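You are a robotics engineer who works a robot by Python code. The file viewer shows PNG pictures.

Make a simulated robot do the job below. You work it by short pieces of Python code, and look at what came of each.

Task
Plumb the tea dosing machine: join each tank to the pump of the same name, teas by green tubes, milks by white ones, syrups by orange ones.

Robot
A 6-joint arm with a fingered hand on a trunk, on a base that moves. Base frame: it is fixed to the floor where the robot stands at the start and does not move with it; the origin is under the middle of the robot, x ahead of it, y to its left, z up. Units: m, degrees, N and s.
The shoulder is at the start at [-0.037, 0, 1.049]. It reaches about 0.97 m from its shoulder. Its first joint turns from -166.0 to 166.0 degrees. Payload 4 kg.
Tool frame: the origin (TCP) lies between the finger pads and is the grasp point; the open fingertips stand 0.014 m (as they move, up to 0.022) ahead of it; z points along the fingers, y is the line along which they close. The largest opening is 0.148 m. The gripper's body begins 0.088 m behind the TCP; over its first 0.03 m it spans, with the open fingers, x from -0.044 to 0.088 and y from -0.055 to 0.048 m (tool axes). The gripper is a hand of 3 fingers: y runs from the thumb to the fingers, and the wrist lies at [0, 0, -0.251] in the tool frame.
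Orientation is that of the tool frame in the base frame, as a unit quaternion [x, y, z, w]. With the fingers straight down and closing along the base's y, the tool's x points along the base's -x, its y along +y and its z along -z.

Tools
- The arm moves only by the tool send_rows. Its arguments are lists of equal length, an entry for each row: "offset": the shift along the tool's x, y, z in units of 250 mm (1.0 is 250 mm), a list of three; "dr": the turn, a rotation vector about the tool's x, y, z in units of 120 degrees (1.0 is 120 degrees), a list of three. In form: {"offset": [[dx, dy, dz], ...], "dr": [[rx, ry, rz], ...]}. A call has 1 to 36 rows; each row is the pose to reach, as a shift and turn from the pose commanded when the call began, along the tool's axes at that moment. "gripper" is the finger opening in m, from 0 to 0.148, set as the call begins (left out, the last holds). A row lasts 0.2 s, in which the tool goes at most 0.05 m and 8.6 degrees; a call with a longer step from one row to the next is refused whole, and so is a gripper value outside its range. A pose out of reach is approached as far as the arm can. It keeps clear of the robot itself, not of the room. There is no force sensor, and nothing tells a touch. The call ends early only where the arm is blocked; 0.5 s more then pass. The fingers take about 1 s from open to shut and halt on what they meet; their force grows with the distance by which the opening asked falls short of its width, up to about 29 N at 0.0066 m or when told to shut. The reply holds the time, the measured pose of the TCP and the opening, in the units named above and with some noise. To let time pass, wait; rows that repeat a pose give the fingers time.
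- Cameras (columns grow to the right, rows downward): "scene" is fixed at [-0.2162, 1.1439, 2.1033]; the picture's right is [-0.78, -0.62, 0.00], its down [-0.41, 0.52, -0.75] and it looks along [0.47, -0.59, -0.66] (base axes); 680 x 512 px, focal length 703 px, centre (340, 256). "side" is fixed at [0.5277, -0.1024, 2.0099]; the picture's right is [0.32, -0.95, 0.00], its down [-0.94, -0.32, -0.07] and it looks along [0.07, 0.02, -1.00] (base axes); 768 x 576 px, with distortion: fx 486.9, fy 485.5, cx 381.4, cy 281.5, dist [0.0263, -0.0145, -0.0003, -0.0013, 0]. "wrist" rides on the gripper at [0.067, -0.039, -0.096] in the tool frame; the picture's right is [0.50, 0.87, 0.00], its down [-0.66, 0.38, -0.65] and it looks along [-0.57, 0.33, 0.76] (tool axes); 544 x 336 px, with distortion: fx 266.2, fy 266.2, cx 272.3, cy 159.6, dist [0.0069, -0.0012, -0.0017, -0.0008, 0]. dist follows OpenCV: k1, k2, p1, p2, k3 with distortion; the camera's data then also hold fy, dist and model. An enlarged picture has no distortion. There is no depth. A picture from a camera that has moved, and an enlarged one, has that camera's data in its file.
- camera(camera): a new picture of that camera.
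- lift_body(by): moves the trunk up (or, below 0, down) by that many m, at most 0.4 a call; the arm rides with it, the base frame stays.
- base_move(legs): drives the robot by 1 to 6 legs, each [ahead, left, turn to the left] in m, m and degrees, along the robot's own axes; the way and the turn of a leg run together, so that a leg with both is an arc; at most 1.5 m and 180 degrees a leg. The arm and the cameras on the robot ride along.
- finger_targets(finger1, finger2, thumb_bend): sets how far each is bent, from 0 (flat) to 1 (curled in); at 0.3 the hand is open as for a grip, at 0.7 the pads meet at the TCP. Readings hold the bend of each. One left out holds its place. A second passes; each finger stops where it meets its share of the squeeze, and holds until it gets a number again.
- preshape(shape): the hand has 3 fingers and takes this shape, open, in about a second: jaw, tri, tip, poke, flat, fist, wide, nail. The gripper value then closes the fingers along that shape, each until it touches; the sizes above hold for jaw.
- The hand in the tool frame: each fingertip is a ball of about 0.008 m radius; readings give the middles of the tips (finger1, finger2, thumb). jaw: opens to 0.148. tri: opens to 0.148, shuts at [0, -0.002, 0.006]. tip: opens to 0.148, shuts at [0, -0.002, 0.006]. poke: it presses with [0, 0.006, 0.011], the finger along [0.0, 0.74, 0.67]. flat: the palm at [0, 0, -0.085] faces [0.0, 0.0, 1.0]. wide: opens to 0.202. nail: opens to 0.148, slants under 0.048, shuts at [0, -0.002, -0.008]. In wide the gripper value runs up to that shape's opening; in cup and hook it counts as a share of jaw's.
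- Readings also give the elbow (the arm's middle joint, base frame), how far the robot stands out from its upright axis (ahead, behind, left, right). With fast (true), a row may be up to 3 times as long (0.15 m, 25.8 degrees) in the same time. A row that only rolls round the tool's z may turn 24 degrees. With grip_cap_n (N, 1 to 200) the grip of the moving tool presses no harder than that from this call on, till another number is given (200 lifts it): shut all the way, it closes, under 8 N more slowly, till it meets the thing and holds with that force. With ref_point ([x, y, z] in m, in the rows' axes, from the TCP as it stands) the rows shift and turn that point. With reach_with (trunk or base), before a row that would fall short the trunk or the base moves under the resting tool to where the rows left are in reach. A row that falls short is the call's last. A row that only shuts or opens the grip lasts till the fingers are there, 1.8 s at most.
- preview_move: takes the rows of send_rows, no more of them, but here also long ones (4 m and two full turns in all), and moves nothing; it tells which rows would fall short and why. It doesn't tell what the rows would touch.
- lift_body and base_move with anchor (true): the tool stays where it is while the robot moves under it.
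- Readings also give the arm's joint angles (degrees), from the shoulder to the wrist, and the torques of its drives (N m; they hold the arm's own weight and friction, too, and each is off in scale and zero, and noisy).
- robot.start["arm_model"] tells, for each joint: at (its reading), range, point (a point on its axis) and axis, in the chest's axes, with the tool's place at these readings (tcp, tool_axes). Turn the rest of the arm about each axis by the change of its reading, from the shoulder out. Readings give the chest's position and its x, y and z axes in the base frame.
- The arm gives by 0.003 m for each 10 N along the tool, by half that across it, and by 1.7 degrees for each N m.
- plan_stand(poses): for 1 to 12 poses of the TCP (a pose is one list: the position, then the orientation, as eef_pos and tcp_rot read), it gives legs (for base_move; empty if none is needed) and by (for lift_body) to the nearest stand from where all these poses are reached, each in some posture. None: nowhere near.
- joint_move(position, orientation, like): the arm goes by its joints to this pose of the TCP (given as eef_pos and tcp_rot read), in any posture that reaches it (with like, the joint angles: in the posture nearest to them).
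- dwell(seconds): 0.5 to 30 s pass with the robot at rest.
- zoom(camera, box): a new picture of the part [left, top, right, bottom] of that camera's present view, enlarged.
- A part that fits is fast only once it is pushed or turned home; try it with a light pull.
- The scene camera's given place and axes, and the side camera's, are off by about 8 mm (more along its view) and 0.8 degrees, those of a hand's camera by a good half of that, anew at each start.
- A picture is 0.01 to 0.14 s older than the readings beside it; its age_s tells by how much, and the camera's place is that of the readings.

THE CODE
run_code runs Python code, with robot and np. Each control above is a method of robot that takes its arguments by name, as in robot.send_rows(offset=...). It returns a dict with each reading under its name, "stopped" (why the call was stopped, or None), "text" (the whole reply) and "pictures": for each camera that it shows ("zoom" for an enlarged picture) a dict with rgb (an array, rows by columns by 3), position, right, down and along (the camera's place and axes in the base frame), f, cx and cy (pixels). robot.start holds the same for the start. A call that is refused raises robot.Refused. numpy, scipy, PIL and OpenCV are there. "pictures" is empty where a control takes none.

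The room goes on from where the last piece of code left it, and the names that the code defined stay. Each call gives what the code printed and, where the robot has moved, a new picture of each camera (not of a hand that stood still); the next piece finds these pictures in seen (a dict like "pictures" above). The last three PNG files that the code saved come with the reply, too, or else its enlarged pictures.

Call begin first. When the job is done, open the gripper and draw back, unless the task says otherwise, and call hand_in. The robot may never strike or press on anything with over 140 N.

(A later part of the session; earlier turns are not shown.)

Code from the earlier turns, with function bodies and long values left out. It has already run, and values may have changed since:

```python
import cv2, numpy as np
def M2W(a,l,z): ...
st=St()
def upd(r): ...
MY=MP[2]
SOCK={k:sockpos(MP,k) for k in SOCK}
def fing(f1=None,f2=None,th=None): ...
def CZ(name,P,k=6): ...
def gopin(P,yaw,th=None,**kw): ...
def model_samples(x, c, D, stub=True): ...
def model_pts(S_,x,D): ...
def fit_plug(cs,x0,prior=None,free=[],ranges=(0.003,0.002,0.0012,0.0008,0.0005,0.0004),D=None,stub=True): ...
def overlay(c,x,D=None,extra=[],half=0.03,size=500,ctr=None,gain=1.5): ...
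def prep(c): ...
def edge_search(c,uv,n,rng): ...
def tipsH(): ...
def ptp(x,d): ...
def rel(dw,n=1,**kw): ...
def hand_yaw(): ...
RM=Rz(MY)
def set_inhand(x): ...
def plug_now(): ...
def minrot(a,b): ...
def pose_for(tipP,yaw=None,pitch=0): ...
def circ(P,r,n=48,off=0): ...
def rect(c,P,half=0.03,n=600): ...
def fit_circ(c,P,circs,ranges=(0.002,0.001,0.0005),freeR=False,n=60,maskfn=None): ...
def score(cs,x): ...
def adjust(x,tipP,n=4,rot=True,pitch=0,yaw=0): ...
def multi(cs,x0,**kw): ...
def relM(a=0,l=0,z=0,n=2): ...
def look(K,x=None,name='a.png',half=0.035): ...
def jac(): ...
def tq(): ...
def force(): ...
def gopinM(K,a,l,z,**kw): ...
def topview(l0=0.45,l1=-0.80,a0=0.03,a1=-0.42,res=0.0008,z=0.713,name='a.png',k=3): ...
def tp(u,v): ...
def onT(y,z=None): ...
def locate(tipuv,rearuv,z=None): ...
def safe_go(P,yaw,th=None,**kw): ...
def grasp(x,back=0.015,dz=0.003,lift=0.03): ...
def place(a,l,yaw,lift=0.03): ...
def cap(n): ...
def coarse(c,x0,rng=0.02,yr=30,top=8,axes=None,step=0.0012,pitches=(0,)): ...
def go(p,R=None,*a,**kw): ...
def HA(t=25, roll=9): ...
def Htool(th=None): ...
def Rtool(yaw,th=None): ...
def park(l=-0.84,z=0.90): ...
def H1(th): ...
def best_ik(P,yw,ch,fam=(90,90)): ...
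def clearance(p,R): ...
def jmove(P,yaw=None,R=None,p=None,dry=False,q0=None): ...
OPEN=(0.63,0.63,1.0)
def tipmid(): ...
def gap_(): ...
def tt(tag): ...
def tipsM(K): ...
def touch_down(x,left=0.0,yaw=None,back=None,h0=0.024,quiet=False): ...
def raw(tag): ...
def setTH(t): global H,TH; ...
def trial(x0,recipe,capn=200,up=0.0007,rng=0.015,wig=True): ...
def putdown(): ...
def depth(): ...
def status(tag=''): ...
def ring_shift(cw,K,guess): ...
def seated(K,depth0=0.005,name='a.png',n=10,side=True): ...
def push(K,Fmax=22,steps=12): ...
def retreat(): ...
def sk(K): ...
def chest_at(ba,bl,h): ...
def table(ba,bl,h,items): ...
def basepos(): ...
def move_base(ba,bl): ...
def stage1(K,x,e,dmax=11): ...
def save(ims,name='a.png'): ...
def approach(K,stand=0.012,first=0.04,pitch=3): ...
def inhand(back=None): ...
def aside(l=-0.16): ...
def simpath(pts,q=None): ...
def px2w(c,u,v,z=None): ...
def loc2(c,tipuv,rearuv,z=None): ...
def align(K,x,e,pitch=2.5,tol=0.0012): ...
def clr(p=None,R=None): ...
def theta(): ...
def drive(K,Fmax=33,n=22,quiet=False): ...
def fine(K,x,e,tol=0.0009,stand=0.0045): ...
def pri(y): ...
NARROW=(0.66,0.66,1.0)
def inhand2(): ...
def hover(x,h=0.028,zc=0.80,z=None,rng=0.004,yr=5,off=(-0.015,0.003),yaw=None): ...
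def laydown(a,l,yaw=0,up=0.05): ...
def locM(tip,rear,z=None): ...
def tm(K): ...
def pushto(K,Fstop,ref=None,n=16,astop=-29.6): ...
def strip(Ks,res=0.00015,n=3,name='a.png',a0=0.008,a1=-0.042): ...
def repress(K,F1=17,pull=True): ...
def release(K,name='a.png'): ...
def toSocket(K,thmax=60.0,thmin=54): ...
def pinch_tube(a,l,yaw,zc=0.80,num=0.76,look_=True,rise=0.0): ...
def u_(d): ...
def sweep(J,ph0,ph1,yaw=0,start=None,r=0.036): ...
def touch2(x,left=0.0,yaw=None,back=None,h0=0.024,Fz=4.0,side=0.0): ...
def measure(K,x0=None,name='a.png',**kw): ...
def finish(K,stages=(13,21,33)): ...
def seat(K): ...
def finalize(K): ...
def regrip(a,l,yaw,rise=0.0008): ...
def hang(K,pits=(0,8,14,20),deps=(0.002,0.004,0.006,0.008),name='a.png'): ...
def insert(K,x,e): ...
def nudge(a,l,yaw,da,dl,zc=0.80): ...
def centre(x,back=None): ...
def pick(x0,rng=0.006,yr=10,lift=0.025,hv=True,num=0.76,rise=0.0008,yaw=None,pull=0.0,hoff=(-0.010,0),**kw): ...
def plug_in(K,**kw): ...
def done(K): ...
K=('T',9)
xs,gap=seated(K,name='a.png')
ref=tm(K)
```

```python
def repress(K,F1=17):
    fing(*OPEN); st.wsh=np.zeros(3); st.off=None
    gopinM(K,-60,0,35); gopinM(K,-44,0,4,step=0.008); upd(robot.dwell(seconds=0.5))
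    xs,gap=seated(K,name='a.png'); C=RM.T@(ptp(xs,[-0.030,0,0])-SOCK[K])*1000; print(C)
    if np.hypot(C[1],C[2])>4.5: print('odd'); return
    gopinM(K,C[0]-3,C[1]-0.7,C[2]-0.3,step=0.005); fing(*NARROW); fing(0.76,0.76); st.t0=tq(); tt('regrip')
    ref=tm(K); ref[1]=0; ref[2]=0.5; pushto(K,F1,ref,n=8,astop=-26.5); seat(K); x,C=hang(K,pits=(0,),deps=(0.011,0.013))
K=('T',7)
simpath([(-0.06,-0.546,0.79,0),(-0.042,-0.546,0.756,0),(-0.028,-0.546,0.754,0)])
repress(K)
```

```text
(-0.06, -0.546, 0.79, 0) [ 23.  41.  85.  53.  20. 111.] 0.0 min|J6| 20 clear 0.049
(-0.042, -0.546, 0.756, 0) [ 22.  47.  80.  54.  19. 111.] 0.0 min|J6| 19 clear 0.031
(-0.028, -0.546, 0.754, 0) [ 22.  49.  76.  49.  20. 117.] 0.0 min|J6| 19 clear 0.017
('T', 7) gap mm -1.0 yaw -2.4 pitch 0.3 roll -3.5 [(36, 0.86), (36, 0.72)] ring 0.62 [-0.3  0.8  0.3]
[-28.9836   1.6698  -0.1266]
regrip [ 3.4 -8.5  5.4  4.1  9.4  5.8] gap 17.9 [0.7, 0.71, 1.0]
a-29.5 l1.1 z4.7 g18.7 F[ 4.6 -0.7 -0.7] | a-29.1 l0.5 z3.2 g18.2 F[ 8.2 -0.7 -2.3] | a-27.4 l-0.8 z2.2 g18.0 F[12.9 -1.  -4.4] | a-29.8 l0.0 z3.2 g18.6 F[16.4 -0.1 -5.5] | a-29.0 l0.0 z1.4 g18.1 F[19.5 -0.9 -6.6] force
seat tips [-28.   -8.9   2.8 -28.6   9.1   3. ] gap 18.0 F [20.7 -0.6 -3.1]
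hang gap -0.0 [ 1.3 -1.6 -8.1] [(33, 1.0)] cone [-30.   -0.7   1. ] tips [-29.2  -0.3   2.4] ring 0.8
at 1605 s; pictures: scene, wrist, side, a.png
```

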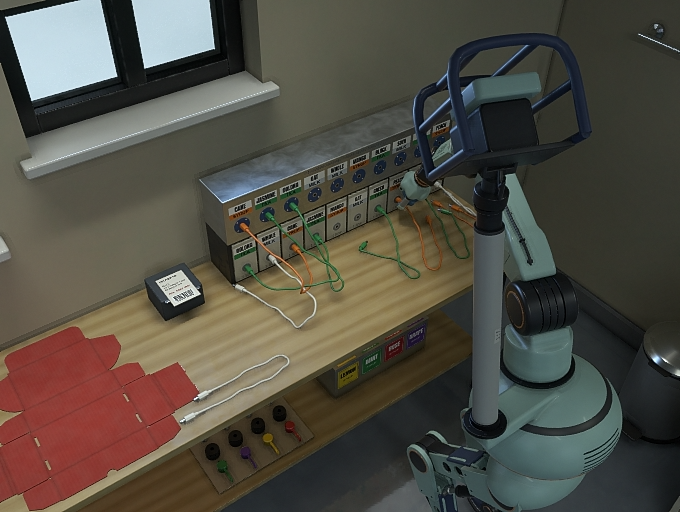

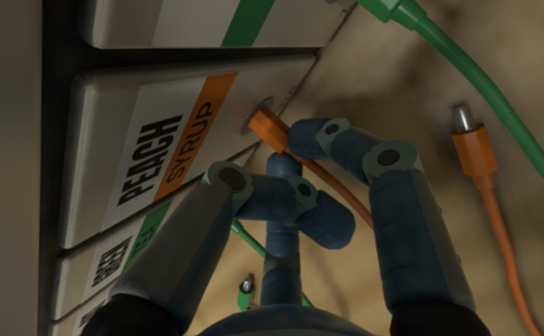

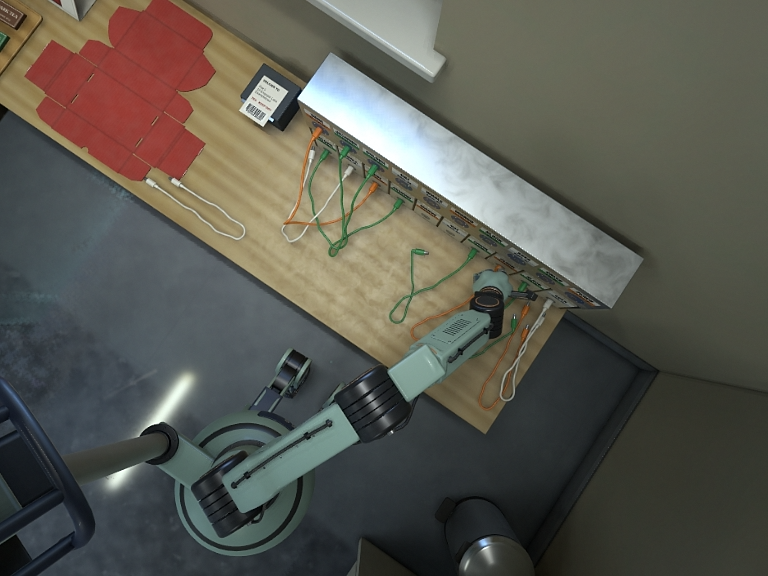

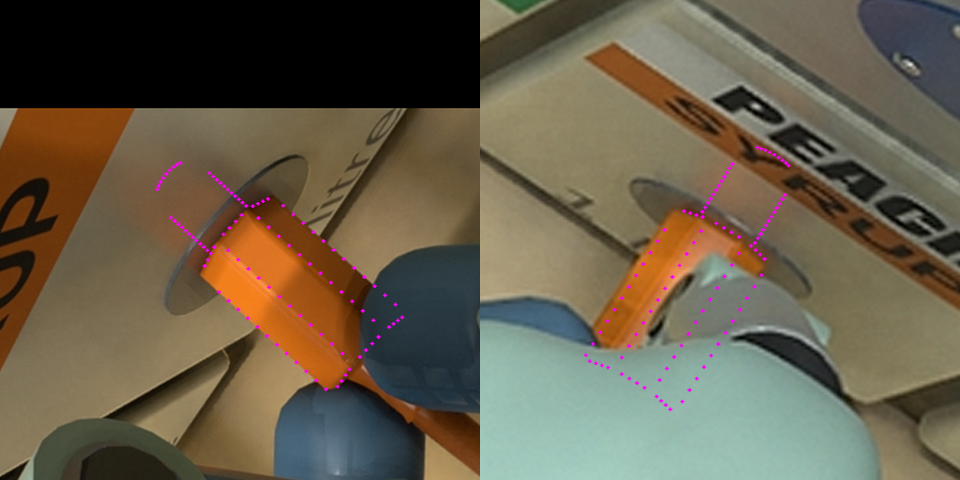

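```python
done(K); gopin(M2W(-0.20,-0.60,0.88),MY); strip([('T',6),('T',7),('T',8),('T',9)],name='b.png')
for h in (1.03,1.09):
    table(-0.688,-0.32,h,[sk(('P',6)),sk(('P',7)),sk(('P',8)),sk(('P',9)),('G4',(-0.113,-0.67,0.713),27),('G4',(-0.113,-0.65,0.713),0),('O2',(-0.113,-0.588,0.713),-27),('G3',(-0.088,-0.335,0.713),-65),('W3',(-0.072,-0.719,0.713),0)])
```

```text
pull tips [-29.9  -9.4   4.6 -30.2   8.4   4.6] gap 17.8 F [-5.7 -0.   2.4]
('T', 7) gap mm 0.5 yaw 0.5 pitch -2.4 roll -3.2 [(36, 0.67), (36, 1.0)] ring 0.63 [-0.1  0.1  0.2]
-- base -0.688 -0.32 1.03
('P', 6) [array([ 16.,  30.,  83.,  25.,  26., 146.])]
('P', 7) [array([ 23.,  34.,  76.,  31.,  32., 136.])]
('P', 8) [array([ 30.,  40.,  65.,  33.,  39., 131.])]
('P', 9) [array([ 36.,  49.,  49.,  32.,  49., 130.])]
G4 [array([39., 59., 65., 54., 47., 77.])]
G4 [array([34., 50., 83., 72., 24., 84.])]
O2 [array([ 22.,  45.,  95., 160.,   2.,  26.])]
G3 [array([-10.,  49.,  81., 126., -43., 117.])]
W3 [array([ 37.,  61.,  60.,  51.,  33., 106.])]
-- base -0.688 -0.32 1.09
('P', 6) [array([ 15.,  36.,  87.,  32.,  19., 138.])]
('P', 7) [array([ 23.,  40.,  80.,  37.,  25., 128.])]
('P', 8) [array([ 29.,  45.,  70.,  37.,  33., 125.])]
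('P', 9) [array([ 35.,  53.,  55.,  35.,  42., 125.])]
G4 [array([39., 67., 63., 56., 44., 73.])]
G4 [array([34., 59., 81., 82., 22., 72.])]
O2 []
G3 [array([-10.,  58.,  79., 122., -40., 123.])]
W3 [array([ 37.,  69.,  58.,  54.,  30., 100.])]
at 1616 s; pictures: scene, wrist, side, b.png
```

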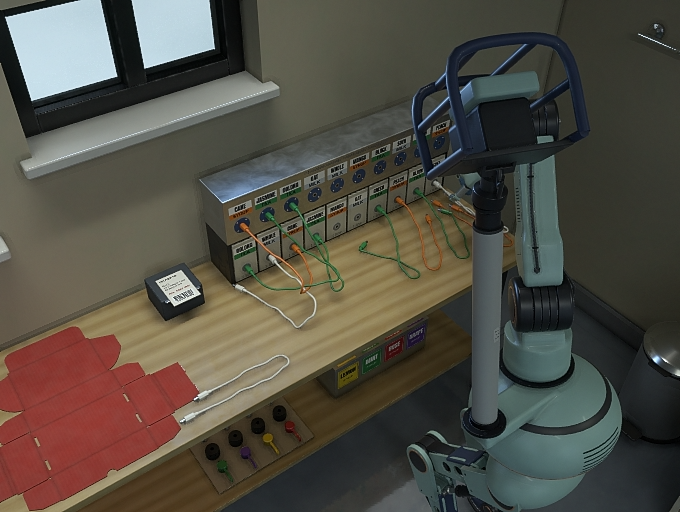

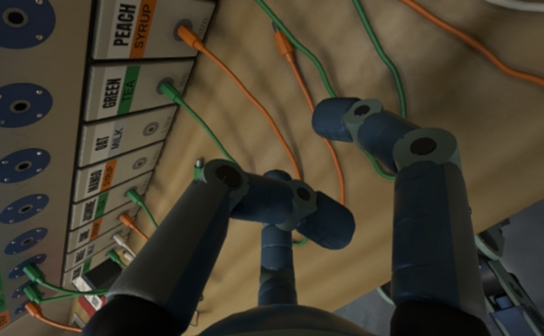

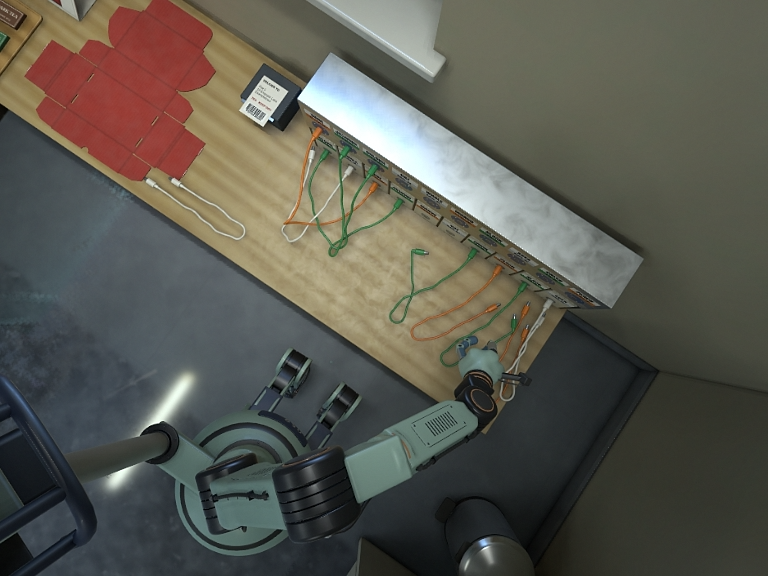

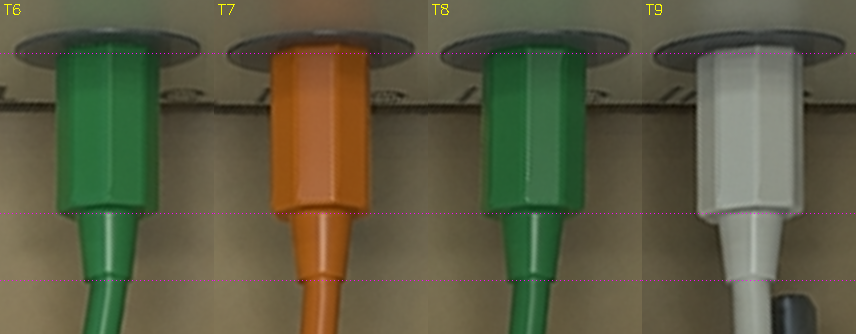

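```python
simpath([(-0.175,-0.6485,0.80,5),(-0.175,-0.6485,0.715,5),(-0.145,-0.635,0.715,5)])
nudge(-0.175,-0.6485,5,0.030,0.014)
gopin(M2W(-0.22,-0.66,0.86),MY+5)
topview(-0.50,-0.80,0.03,-0.25,0.0003,name='a.png');
```

```text
(-0.175, -0.6485, 0.8, 5) [39. 37. 95. 68. 31. 80.] 0.0 min|J6| 28 clear 0.164
(-0.175, -0.6485, 0.715, 5) [38. 47. 93. 82. 28. 65.] 0.0 min|J6| 28 clear 0.164
(-0.145, -0.635, 0.715, 5) [35. 48. 90. 78. 27. 71.] 0.0 min|J6| 27 clear 0.134
down [  1.3 -13.4   0.7   1.2  13.1   0.8] gap 26.5 [0.66, 0.66, 1.0]
at 1626 s; pictures: scene, wrist, side, a.png
```

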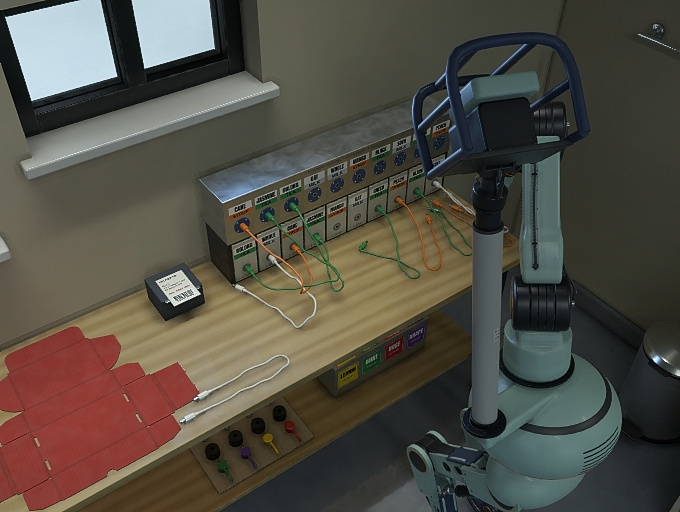

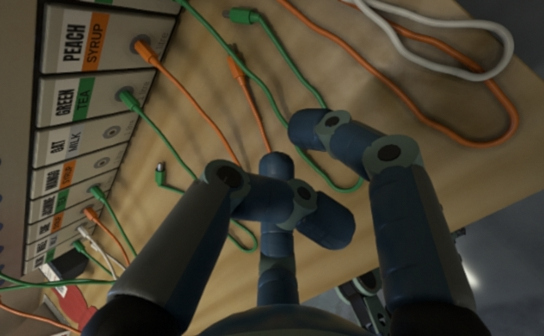

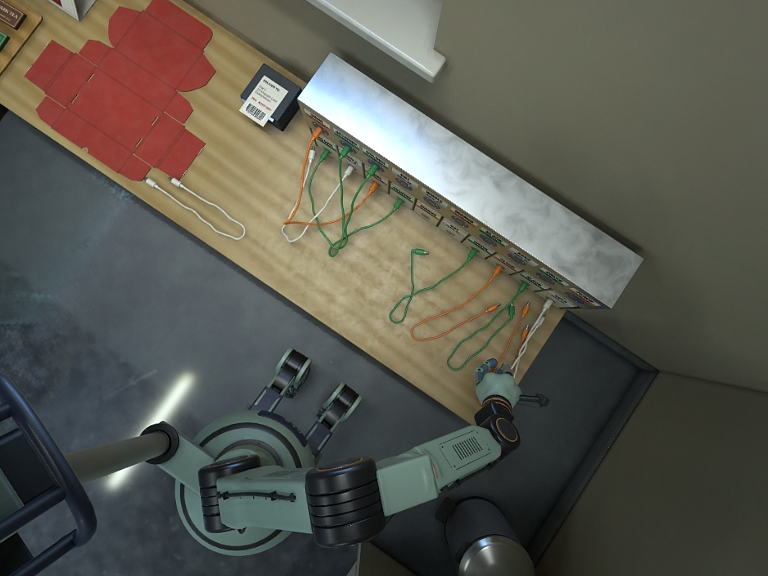

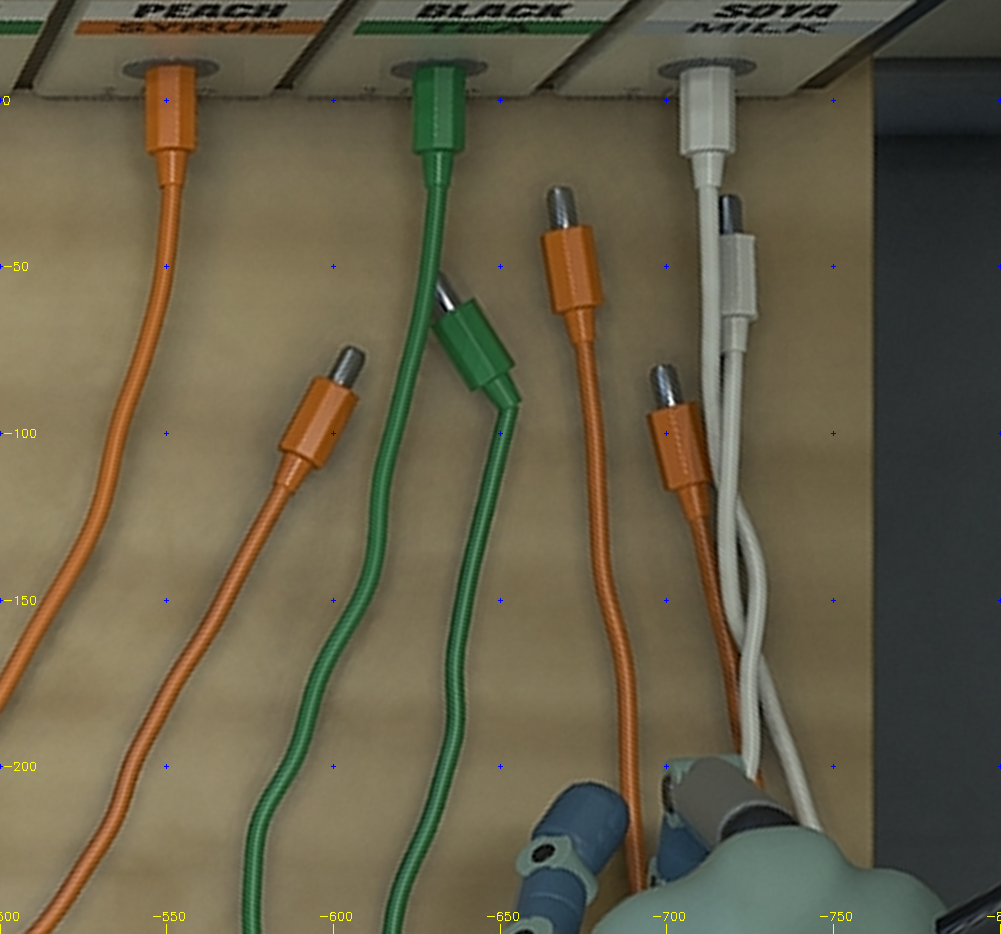

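```python
x=locate((432,272),(492,378))
simpath([(-0.087,-0.651,0.80,33),(-0.087,-0.651,0.713,33)])
x=pick(x,lift=0.012,pull=0.015,rng=0.004,yr=8)
```

```text
side [-0.0635 -0.6353  0.713 ] [32.4 -1.  13.1] [(93, 0.65, 0.62)]
(-0.087, -0.651, 0.8, 33) [38. 54. 58. 47. 56. 84.] 0.0 min|J6| 37 clear 0.041
(-0.087, -0.651, 0.713, 33) [37. 63. 55. 50. 52. 80.] 0.0 min|J6| 52 clear 0.041
wrist [-0.0622 -0.6355  0.7133] [31.7 -0.6 19.9] [(67, 0.73, 0.64)] d [ 1.  -0.8  0.6] q [38.  58.6 59.9 49.8 51.8 79. ]
  down 5 [0.9 0.8 1.3] [  1.5 -12.1   1.   -1.   13.2   0.5] [-0.2 -0.1 -4.5] from [  0.7 -12.7   0.6   0.6  13.9   0. ]
  centre [-0.3 -3.3 -0.7] yaw -1.6 [(65, 0.83, 0.68)]
  centre [ 3.1 -1.4 -1. ] yaw 0.6 [(67, 0.33, 0.3)]
shut [ 6.3 -9.6  4.6  4.5 10.   4.5] gap 19.7 [0.7, 0.7, 1.0]
lifted [ 6.3 -9.6  4.6  4.5 10.   4.5] gap 19.7 [0.7, 0.7, 1.0]
in hand: yaw 4.5 pitch -1.6 roll 0.1 tips in plug [-31.3   0.7  -0.4] gap 19.7 [(63, 1.0, 0.74)]
at 1645 s; pictures: scene, wrist, side, a.png
```

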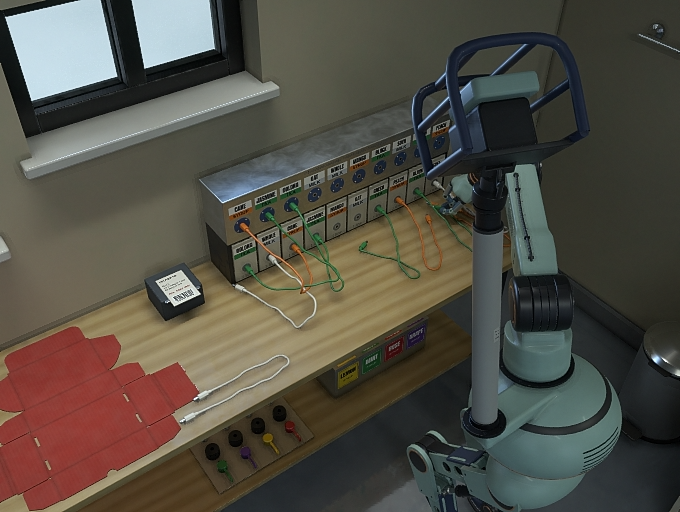

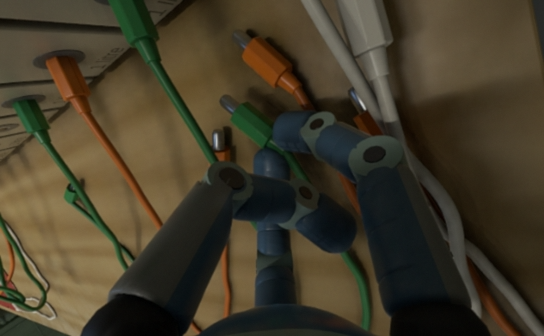

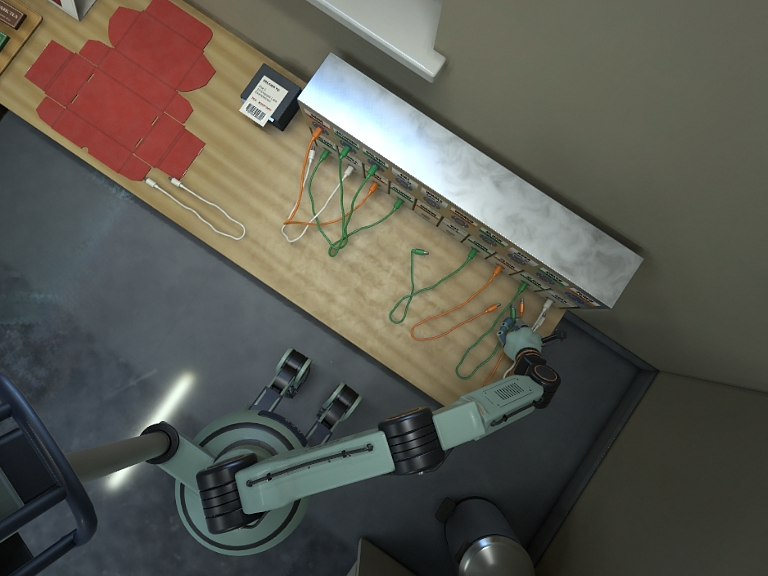

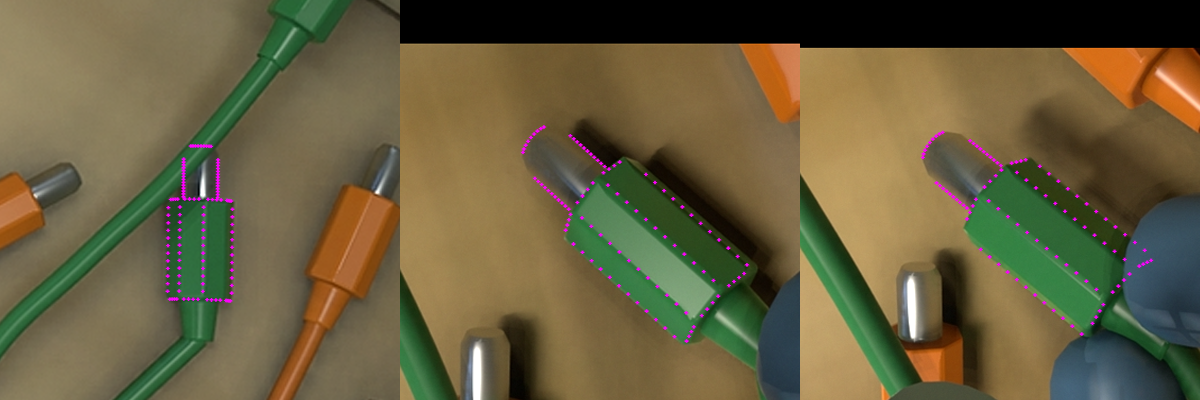

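```python
simpath([(-0.11,-0.655,0.78,10),(-0.11,-0.60,0.87,0),(-0.10,-0.468,0.91,0),(-0.03,-0.468,0.905,0)])
gopin(M2W(-0.11,-0.655,0.78),MY+10,step=0.015); gopin(M2W(-0.11,-0.60,0.87),MY,step=0.015); gopin(M2W(-0.10,-0.468,0.91),MY-3,step=0.015)
upd(robot.dwell(seconds=0.5)); st.ims=[]; x=inhand()
c=CZ('wrist',SOCK[('P',6)]+[0,0,0.03],1.6); save([c['rgb']],'b.png')
```

```text
(-0.11, -0.655, 0.78, 10) [36. 46. 79. 57. 35. 90.] 0.0 min|J6| 35 clear 0.093
(-0.11, -0.6, 0.87, 0) [ 31.  32.  90.  49.  28. 110.] 0.0 min|J6| 28 clear 0.099
(-0.1, -0.468, 0.91, 0) [ 18.  22.  99.  36.  21. 133.] 0.0 min|J6| 21 clear 0.089
(-0.03, -0.468, 0.905, 0) [ 15.  31.  83.  25.  26. 146.] 0.0 min|J6| 21 clear 0.019
in hand: yaw 4.5 pitch -5.3 roll -7.3 tips in plug [-27.3   0.8   1.4] gap 17.0 [(61, 1.0, 0.8)]
at 1652 s; pictures: scene, wrist, side, a.png, b.png
```

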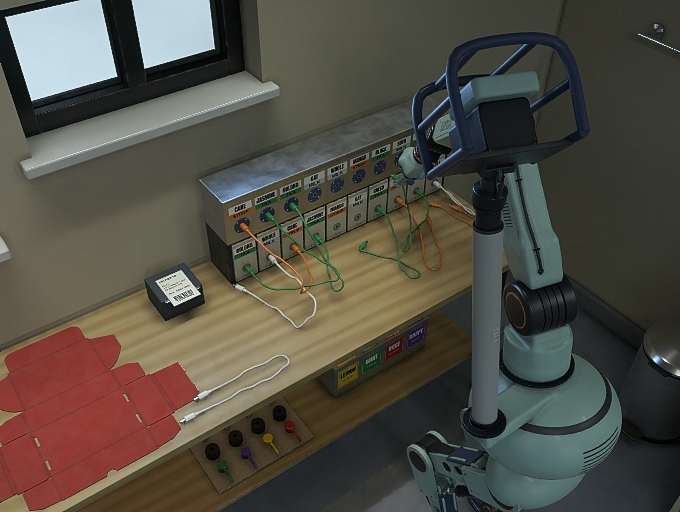

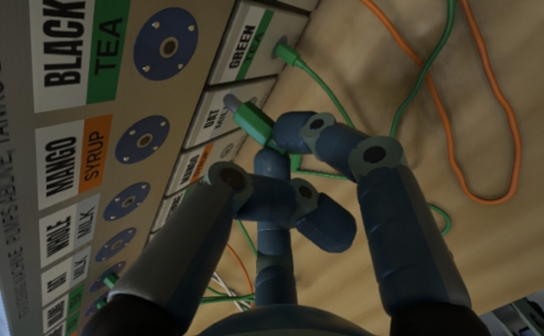

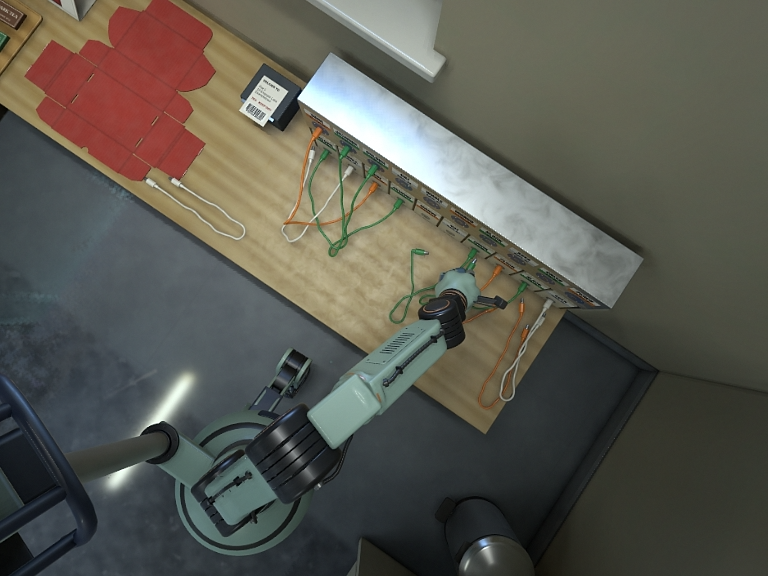

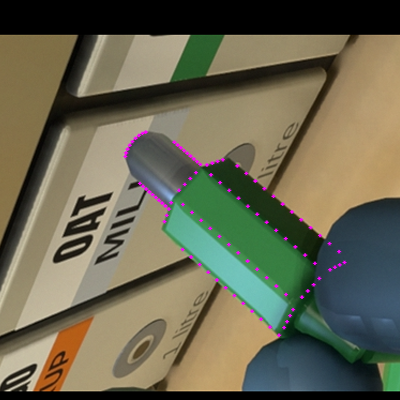

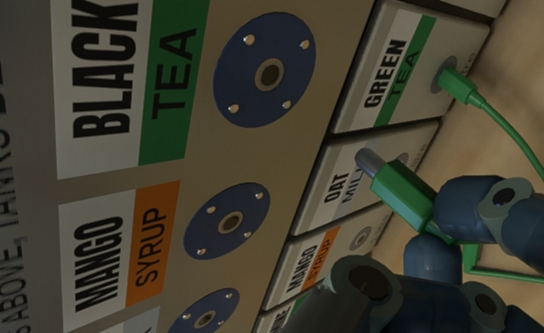

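```python
K=('P',6); plug_in(K)
```

```text
at socket [ 5.2 -7.7  5.3  4.3  9.3  4.7] gap 17.0 [0.7, 0.7, 1.0]
[ 15.1  26.3  93.2  30.6  16.4 143.5]
tip-socket mm [-9.38  0.14 -1.47] yaw 0.7 pitch -3.3 roll -7.0 [(58, 0.97, 0.72), (39, 0.79, 0.7)] hole True 0.99 wsh [-0.6  0.4 -0.2] wrist only [-9.2 -0.3 -0.9] [-0.4 -1.6] 0.8
tip-socket mm [-5.19 -0.02  0.44] yaw -0.2 pitch -2.2 roll -6.5 [(56, 0.68, 0.57), (45, 0.91, 0.73)] hole True 0.86 wsh [ 0.1 -0.   0. ] wrist only [-5.5 -0.9  2. ] [-0.7 -1.3] 0.77
tip-socket mm [-5.24  0.03  0.39] yaw 0.1 pitch -2.6 roll -6.4 [(56, 0.75, 0.59), (41, 0.9, 0.72)] hole True 0.86 wsh [ 0.1 -0.   0. ] wrist only [-5.2 -0.6  1.6] [-0.9 -0.9] 0.77
tip-socket mm [-5.27  0.04  0.37] yaw 0.2 pitch -2.8 roll -6.5 [(56, 0.71, 0.57), (41, 0.9, 0.72)] hole True 0.86 wsh [ 0.1 -0.   0. ] wrist only [-5.3 -0.7  1.6] [-0.8 -1.1] 0.76
[ 15.   26.7  92.1  29.2  17.  145. ] 53.8 -4.5 True
[ 14.  31.  84.  23.  20. 152.   0.]
tips in plug [-30.7   0.8   1.4]
a-43.1 l1.7 z4.3 g17.0 F[ 0.2 -0.  -0.3] | a-40.7 l0.2 z3.1 g17.6 F[ 1.9  0.3 -0.3] there
hang gap 10.7 [-0.7 -2.9 -7.7] [(31, 1.0)] cone [-40.7   0.5   2.4] tips [-41.    1.3   3.6] ring 0.7
hang gap 10.5 [-1.1 -2.1 -6.6] [(31, 1.0)] cone [-40.5   0.7   1.8] tips [-41.    1.2   3.6] ring 0.67
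NOT IN
10.549990203453088 False
at 1659 s; pictures: scene, wrist, side, a.png
```

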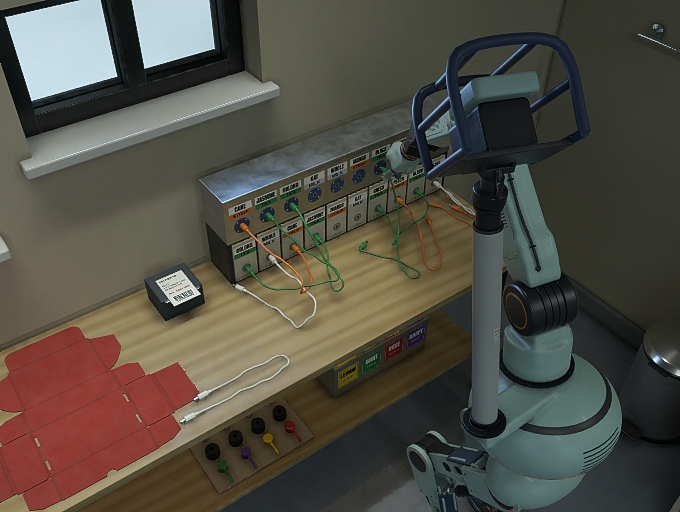

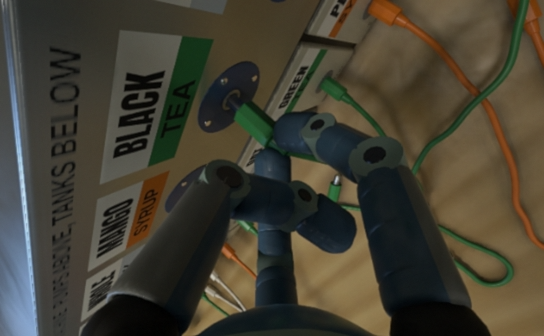

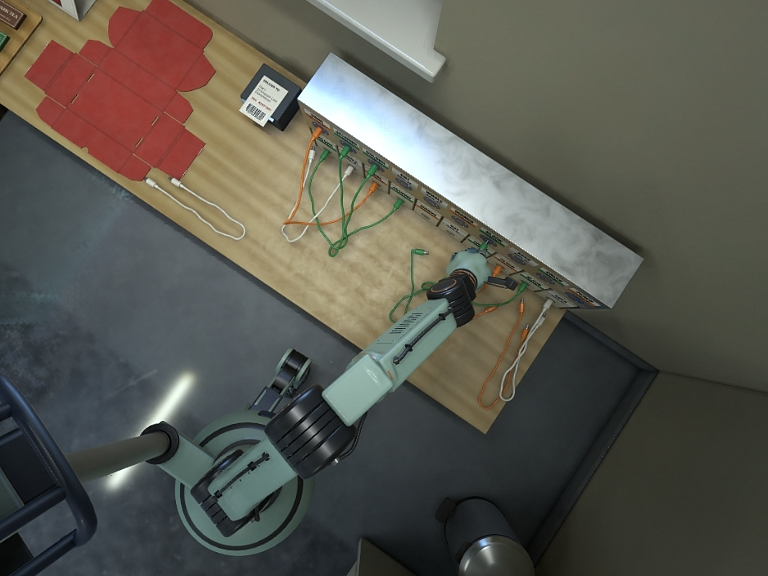

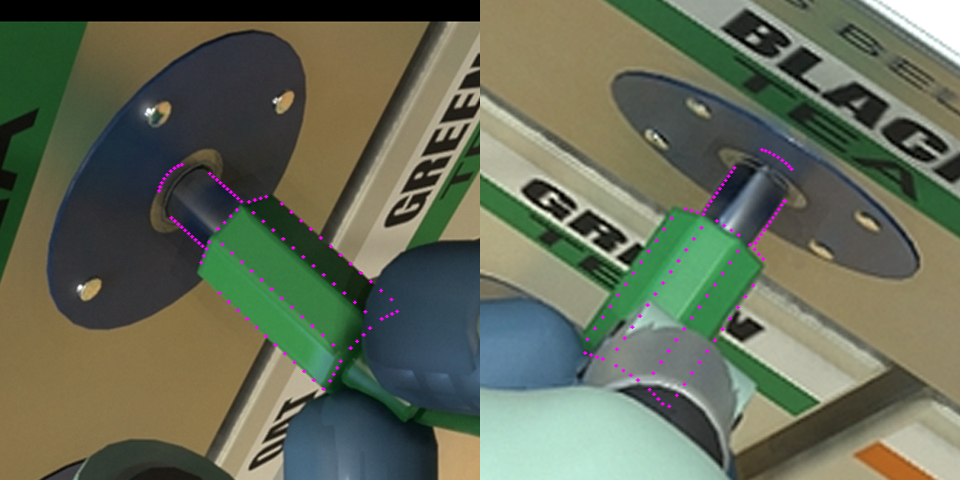

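```python
relM(1.8,-0.4,-1.0); print(force()); x,g=finish(K,stages=(7.5,13,20,27,33)); print(g,st.ok)
if st.ok: seat(K); x,C=hang(K,pits=(0,),deps=(0.013,))
```

```text
[ 2.4 -0.   0.3]
hang gap 9.9 [-0.1 -0.1 -7.6] [(32, 1.0)] cone [-39.9   0.4   0.4] tips [-40.3   0.4   3. ] ring 0.52
a-38.0 l1.2 z0.4 g18.4 F[ 3.  -0.2  0.6] | a-36.2 l-0.4 z0.8 g18.8 F[4.5 0.2 0.2] | a-35.4 l-0.2 z-0.6 g18.1 F[5.9 0.2 0.3] | a-34.6 l-0.5 z1.4 g18.4 F[6.7 0.5 1.2] | a-34.2 l-1.0 z0.9 g17.4 F[9.2 0.2 0.8] force
hang gap 4.1 [ 0.1  2.4 -5.9] [(32, 1.0)] cone [-34.1  -0.3  -1.3] tips [-34.6  -1.2   0.6] ring 0.68
a-31.2 l-0.8 z1.9 g17.4 F[ 9.9  0.6 -0.2] | a-30.1 l0.1 z1.9 g17.4 F[10.2  0.5 -0.3] | a-28.9 l-0.6 z1.4 g16.6 F[13.9 -0.3 -1.1] there
hang gap 0.2 [ 2.5 -1.5 -9.2] [(29, 0.86)] cone [-30.2  -1.6   1.1] tips [-28.2  -1.3   1.4] ring 0.53
0.20939753313366102 True
seat tips [-27.9 -10.5   1.6 -28.4   6.9   0.4] gap 17.4 F [19.3  0.5 -1.3]
hang gap -0.4 [ 0.2  1.5 -5.6] [(28, 1.0)] cone [-29.6   0.1  -0.7] tips [-28.8  -0.3   1.5] ring 0.77
at 1668 s; pictures: scene, wrist, side, a.png
```

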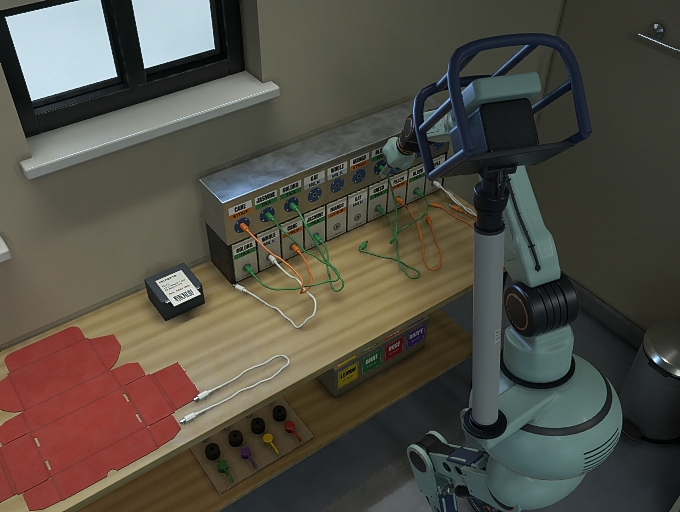

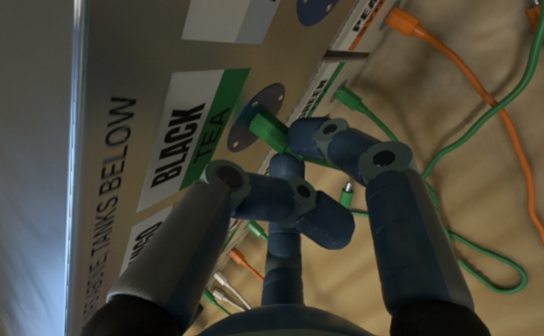

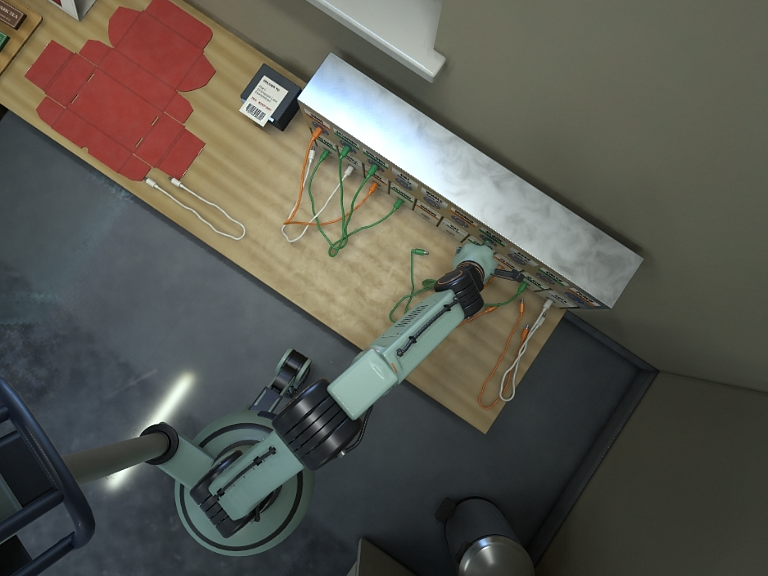

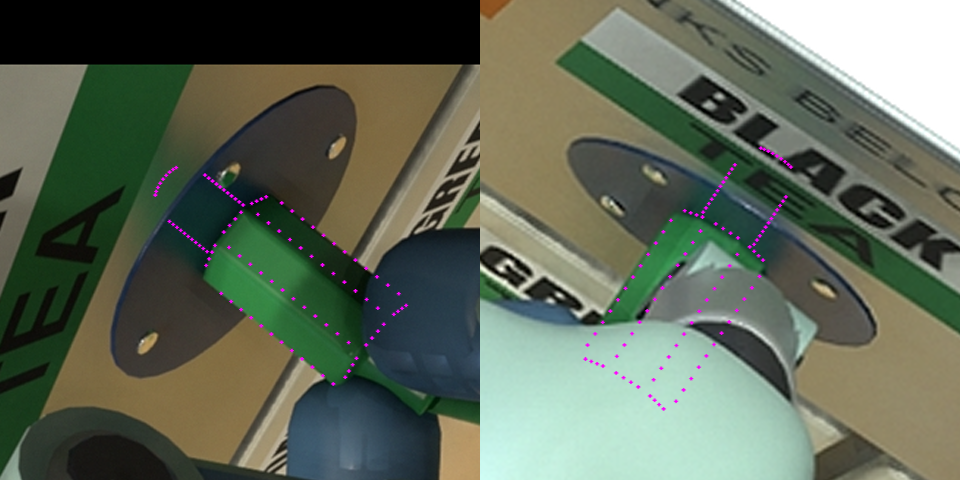

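```python
done(K); gopin(M2W(-0.14,-0.55,0.96),MY); gopin(M2W(-0.27,-0.70,0.95),MY)
topview(-0.28,-0.80,0.05,-0.36,0.0005,name='a.png'); strip([('P',6),('T',6),('T',7),('T',8),('T',9)],name='b.png');
```

```text
pull tips [-29.3  -9.3   3.7 -31.    8.    2. ] gap 17.4 F [-2.6 -1.   1.5]
('P', 6) gap mm 0.0 yaw 0.5 pitch 0.7 roll -2.0 [(29, 0.86), (36, 0.92)] ring 0.63 [-0.8  0.  -0.3]
at 1679 s; pictures: scene, wrist, side, a.png, b.png
```

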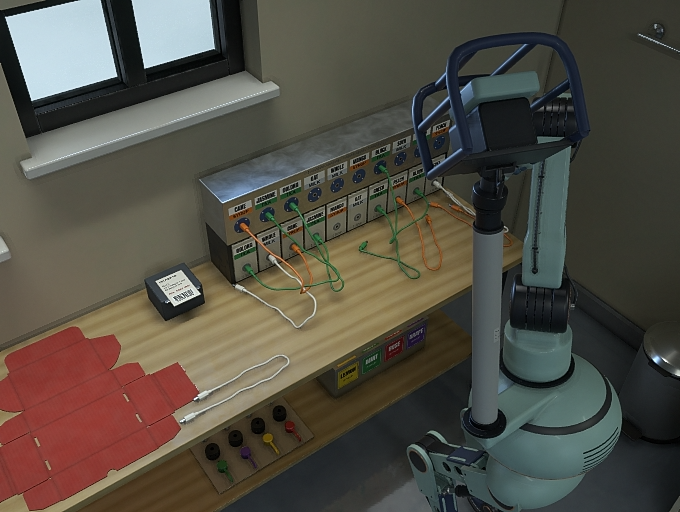

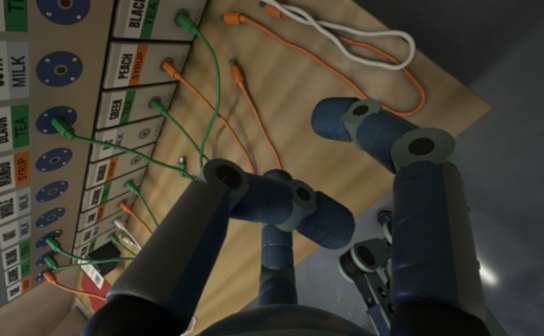

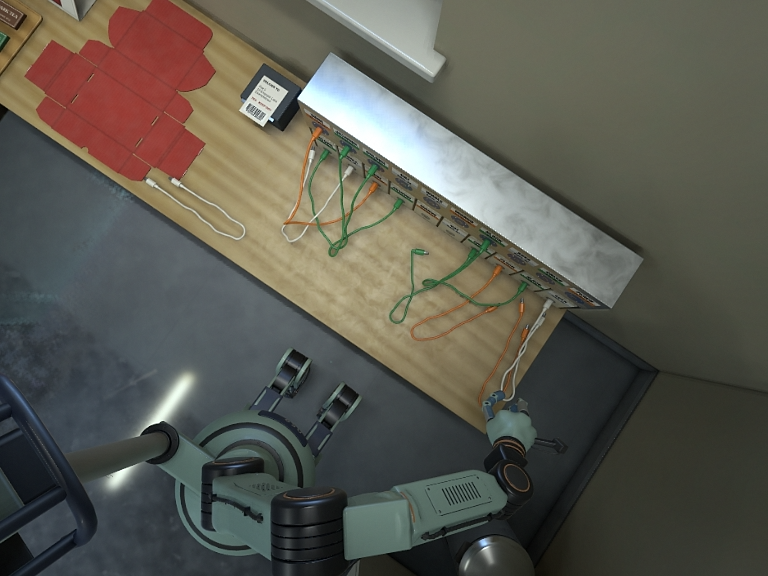

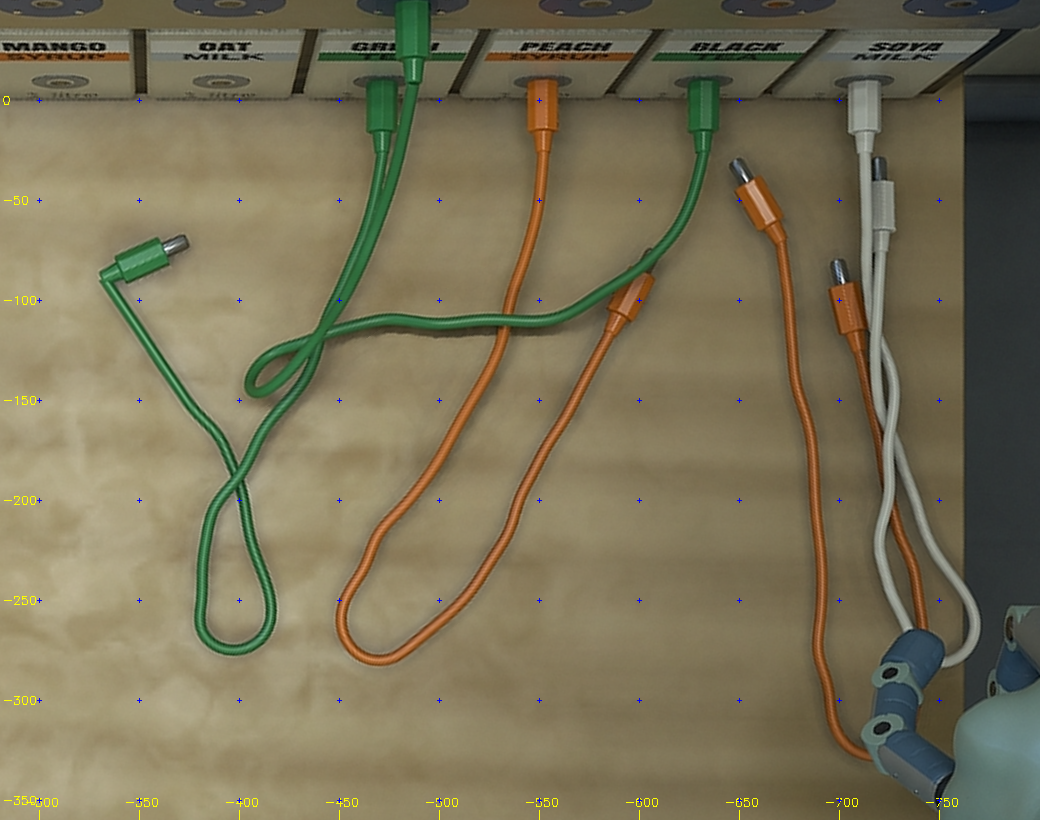

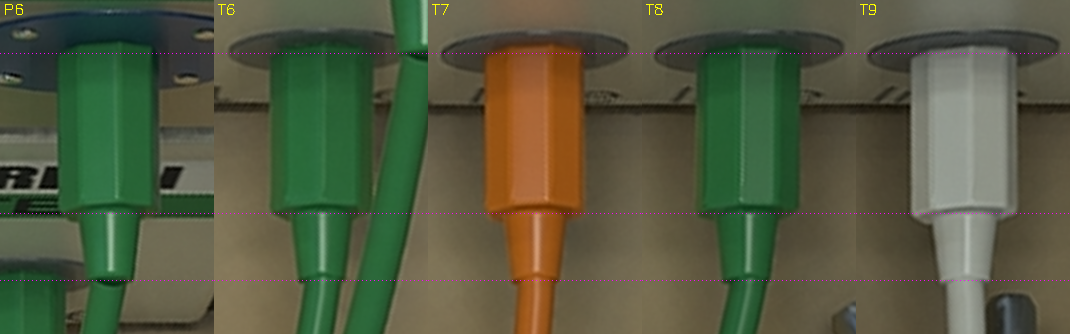

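```python
simpath([(-0.165,-0.561,0.80,0),(-0.165,-0.561,0.715,0),(-0.185,-0.62,0.715,0)])
gopin(M2W(-0.20,-0.58,0.86),MY)
nudge(-0.165,-0.561,0,-0.015,-0.058)
gopin(M2W(-0.27,-0.68,0.88),MY)
topview(-0.48,-0.78,0.03,-0.28,0.0003,name='a.png');
```

```text
(-0.165, -0.561, 0.8, 0) [ 30.  31. 106.  83.  20.  75.] 0.0 min|J6| 20 clear 0.154
(-0.165, -0.561, 0.715, 0) [ 29.  42. 104. 107.  20.  50.] 0.0 min|J6| 20 clear 0.154
(-0.185, -0.62, 0.715, 0) [ 36.  44. 101.  96.  24.  56.] 0.0 min|J6| 21 clear 0.174
down [  1.2 -13.2   0.7   0.4  14.2   0.6] gap 27.4 [0.66, 0.66, 1.0]
at 1692 s; pictures: scene, wrist, side, a.png
```

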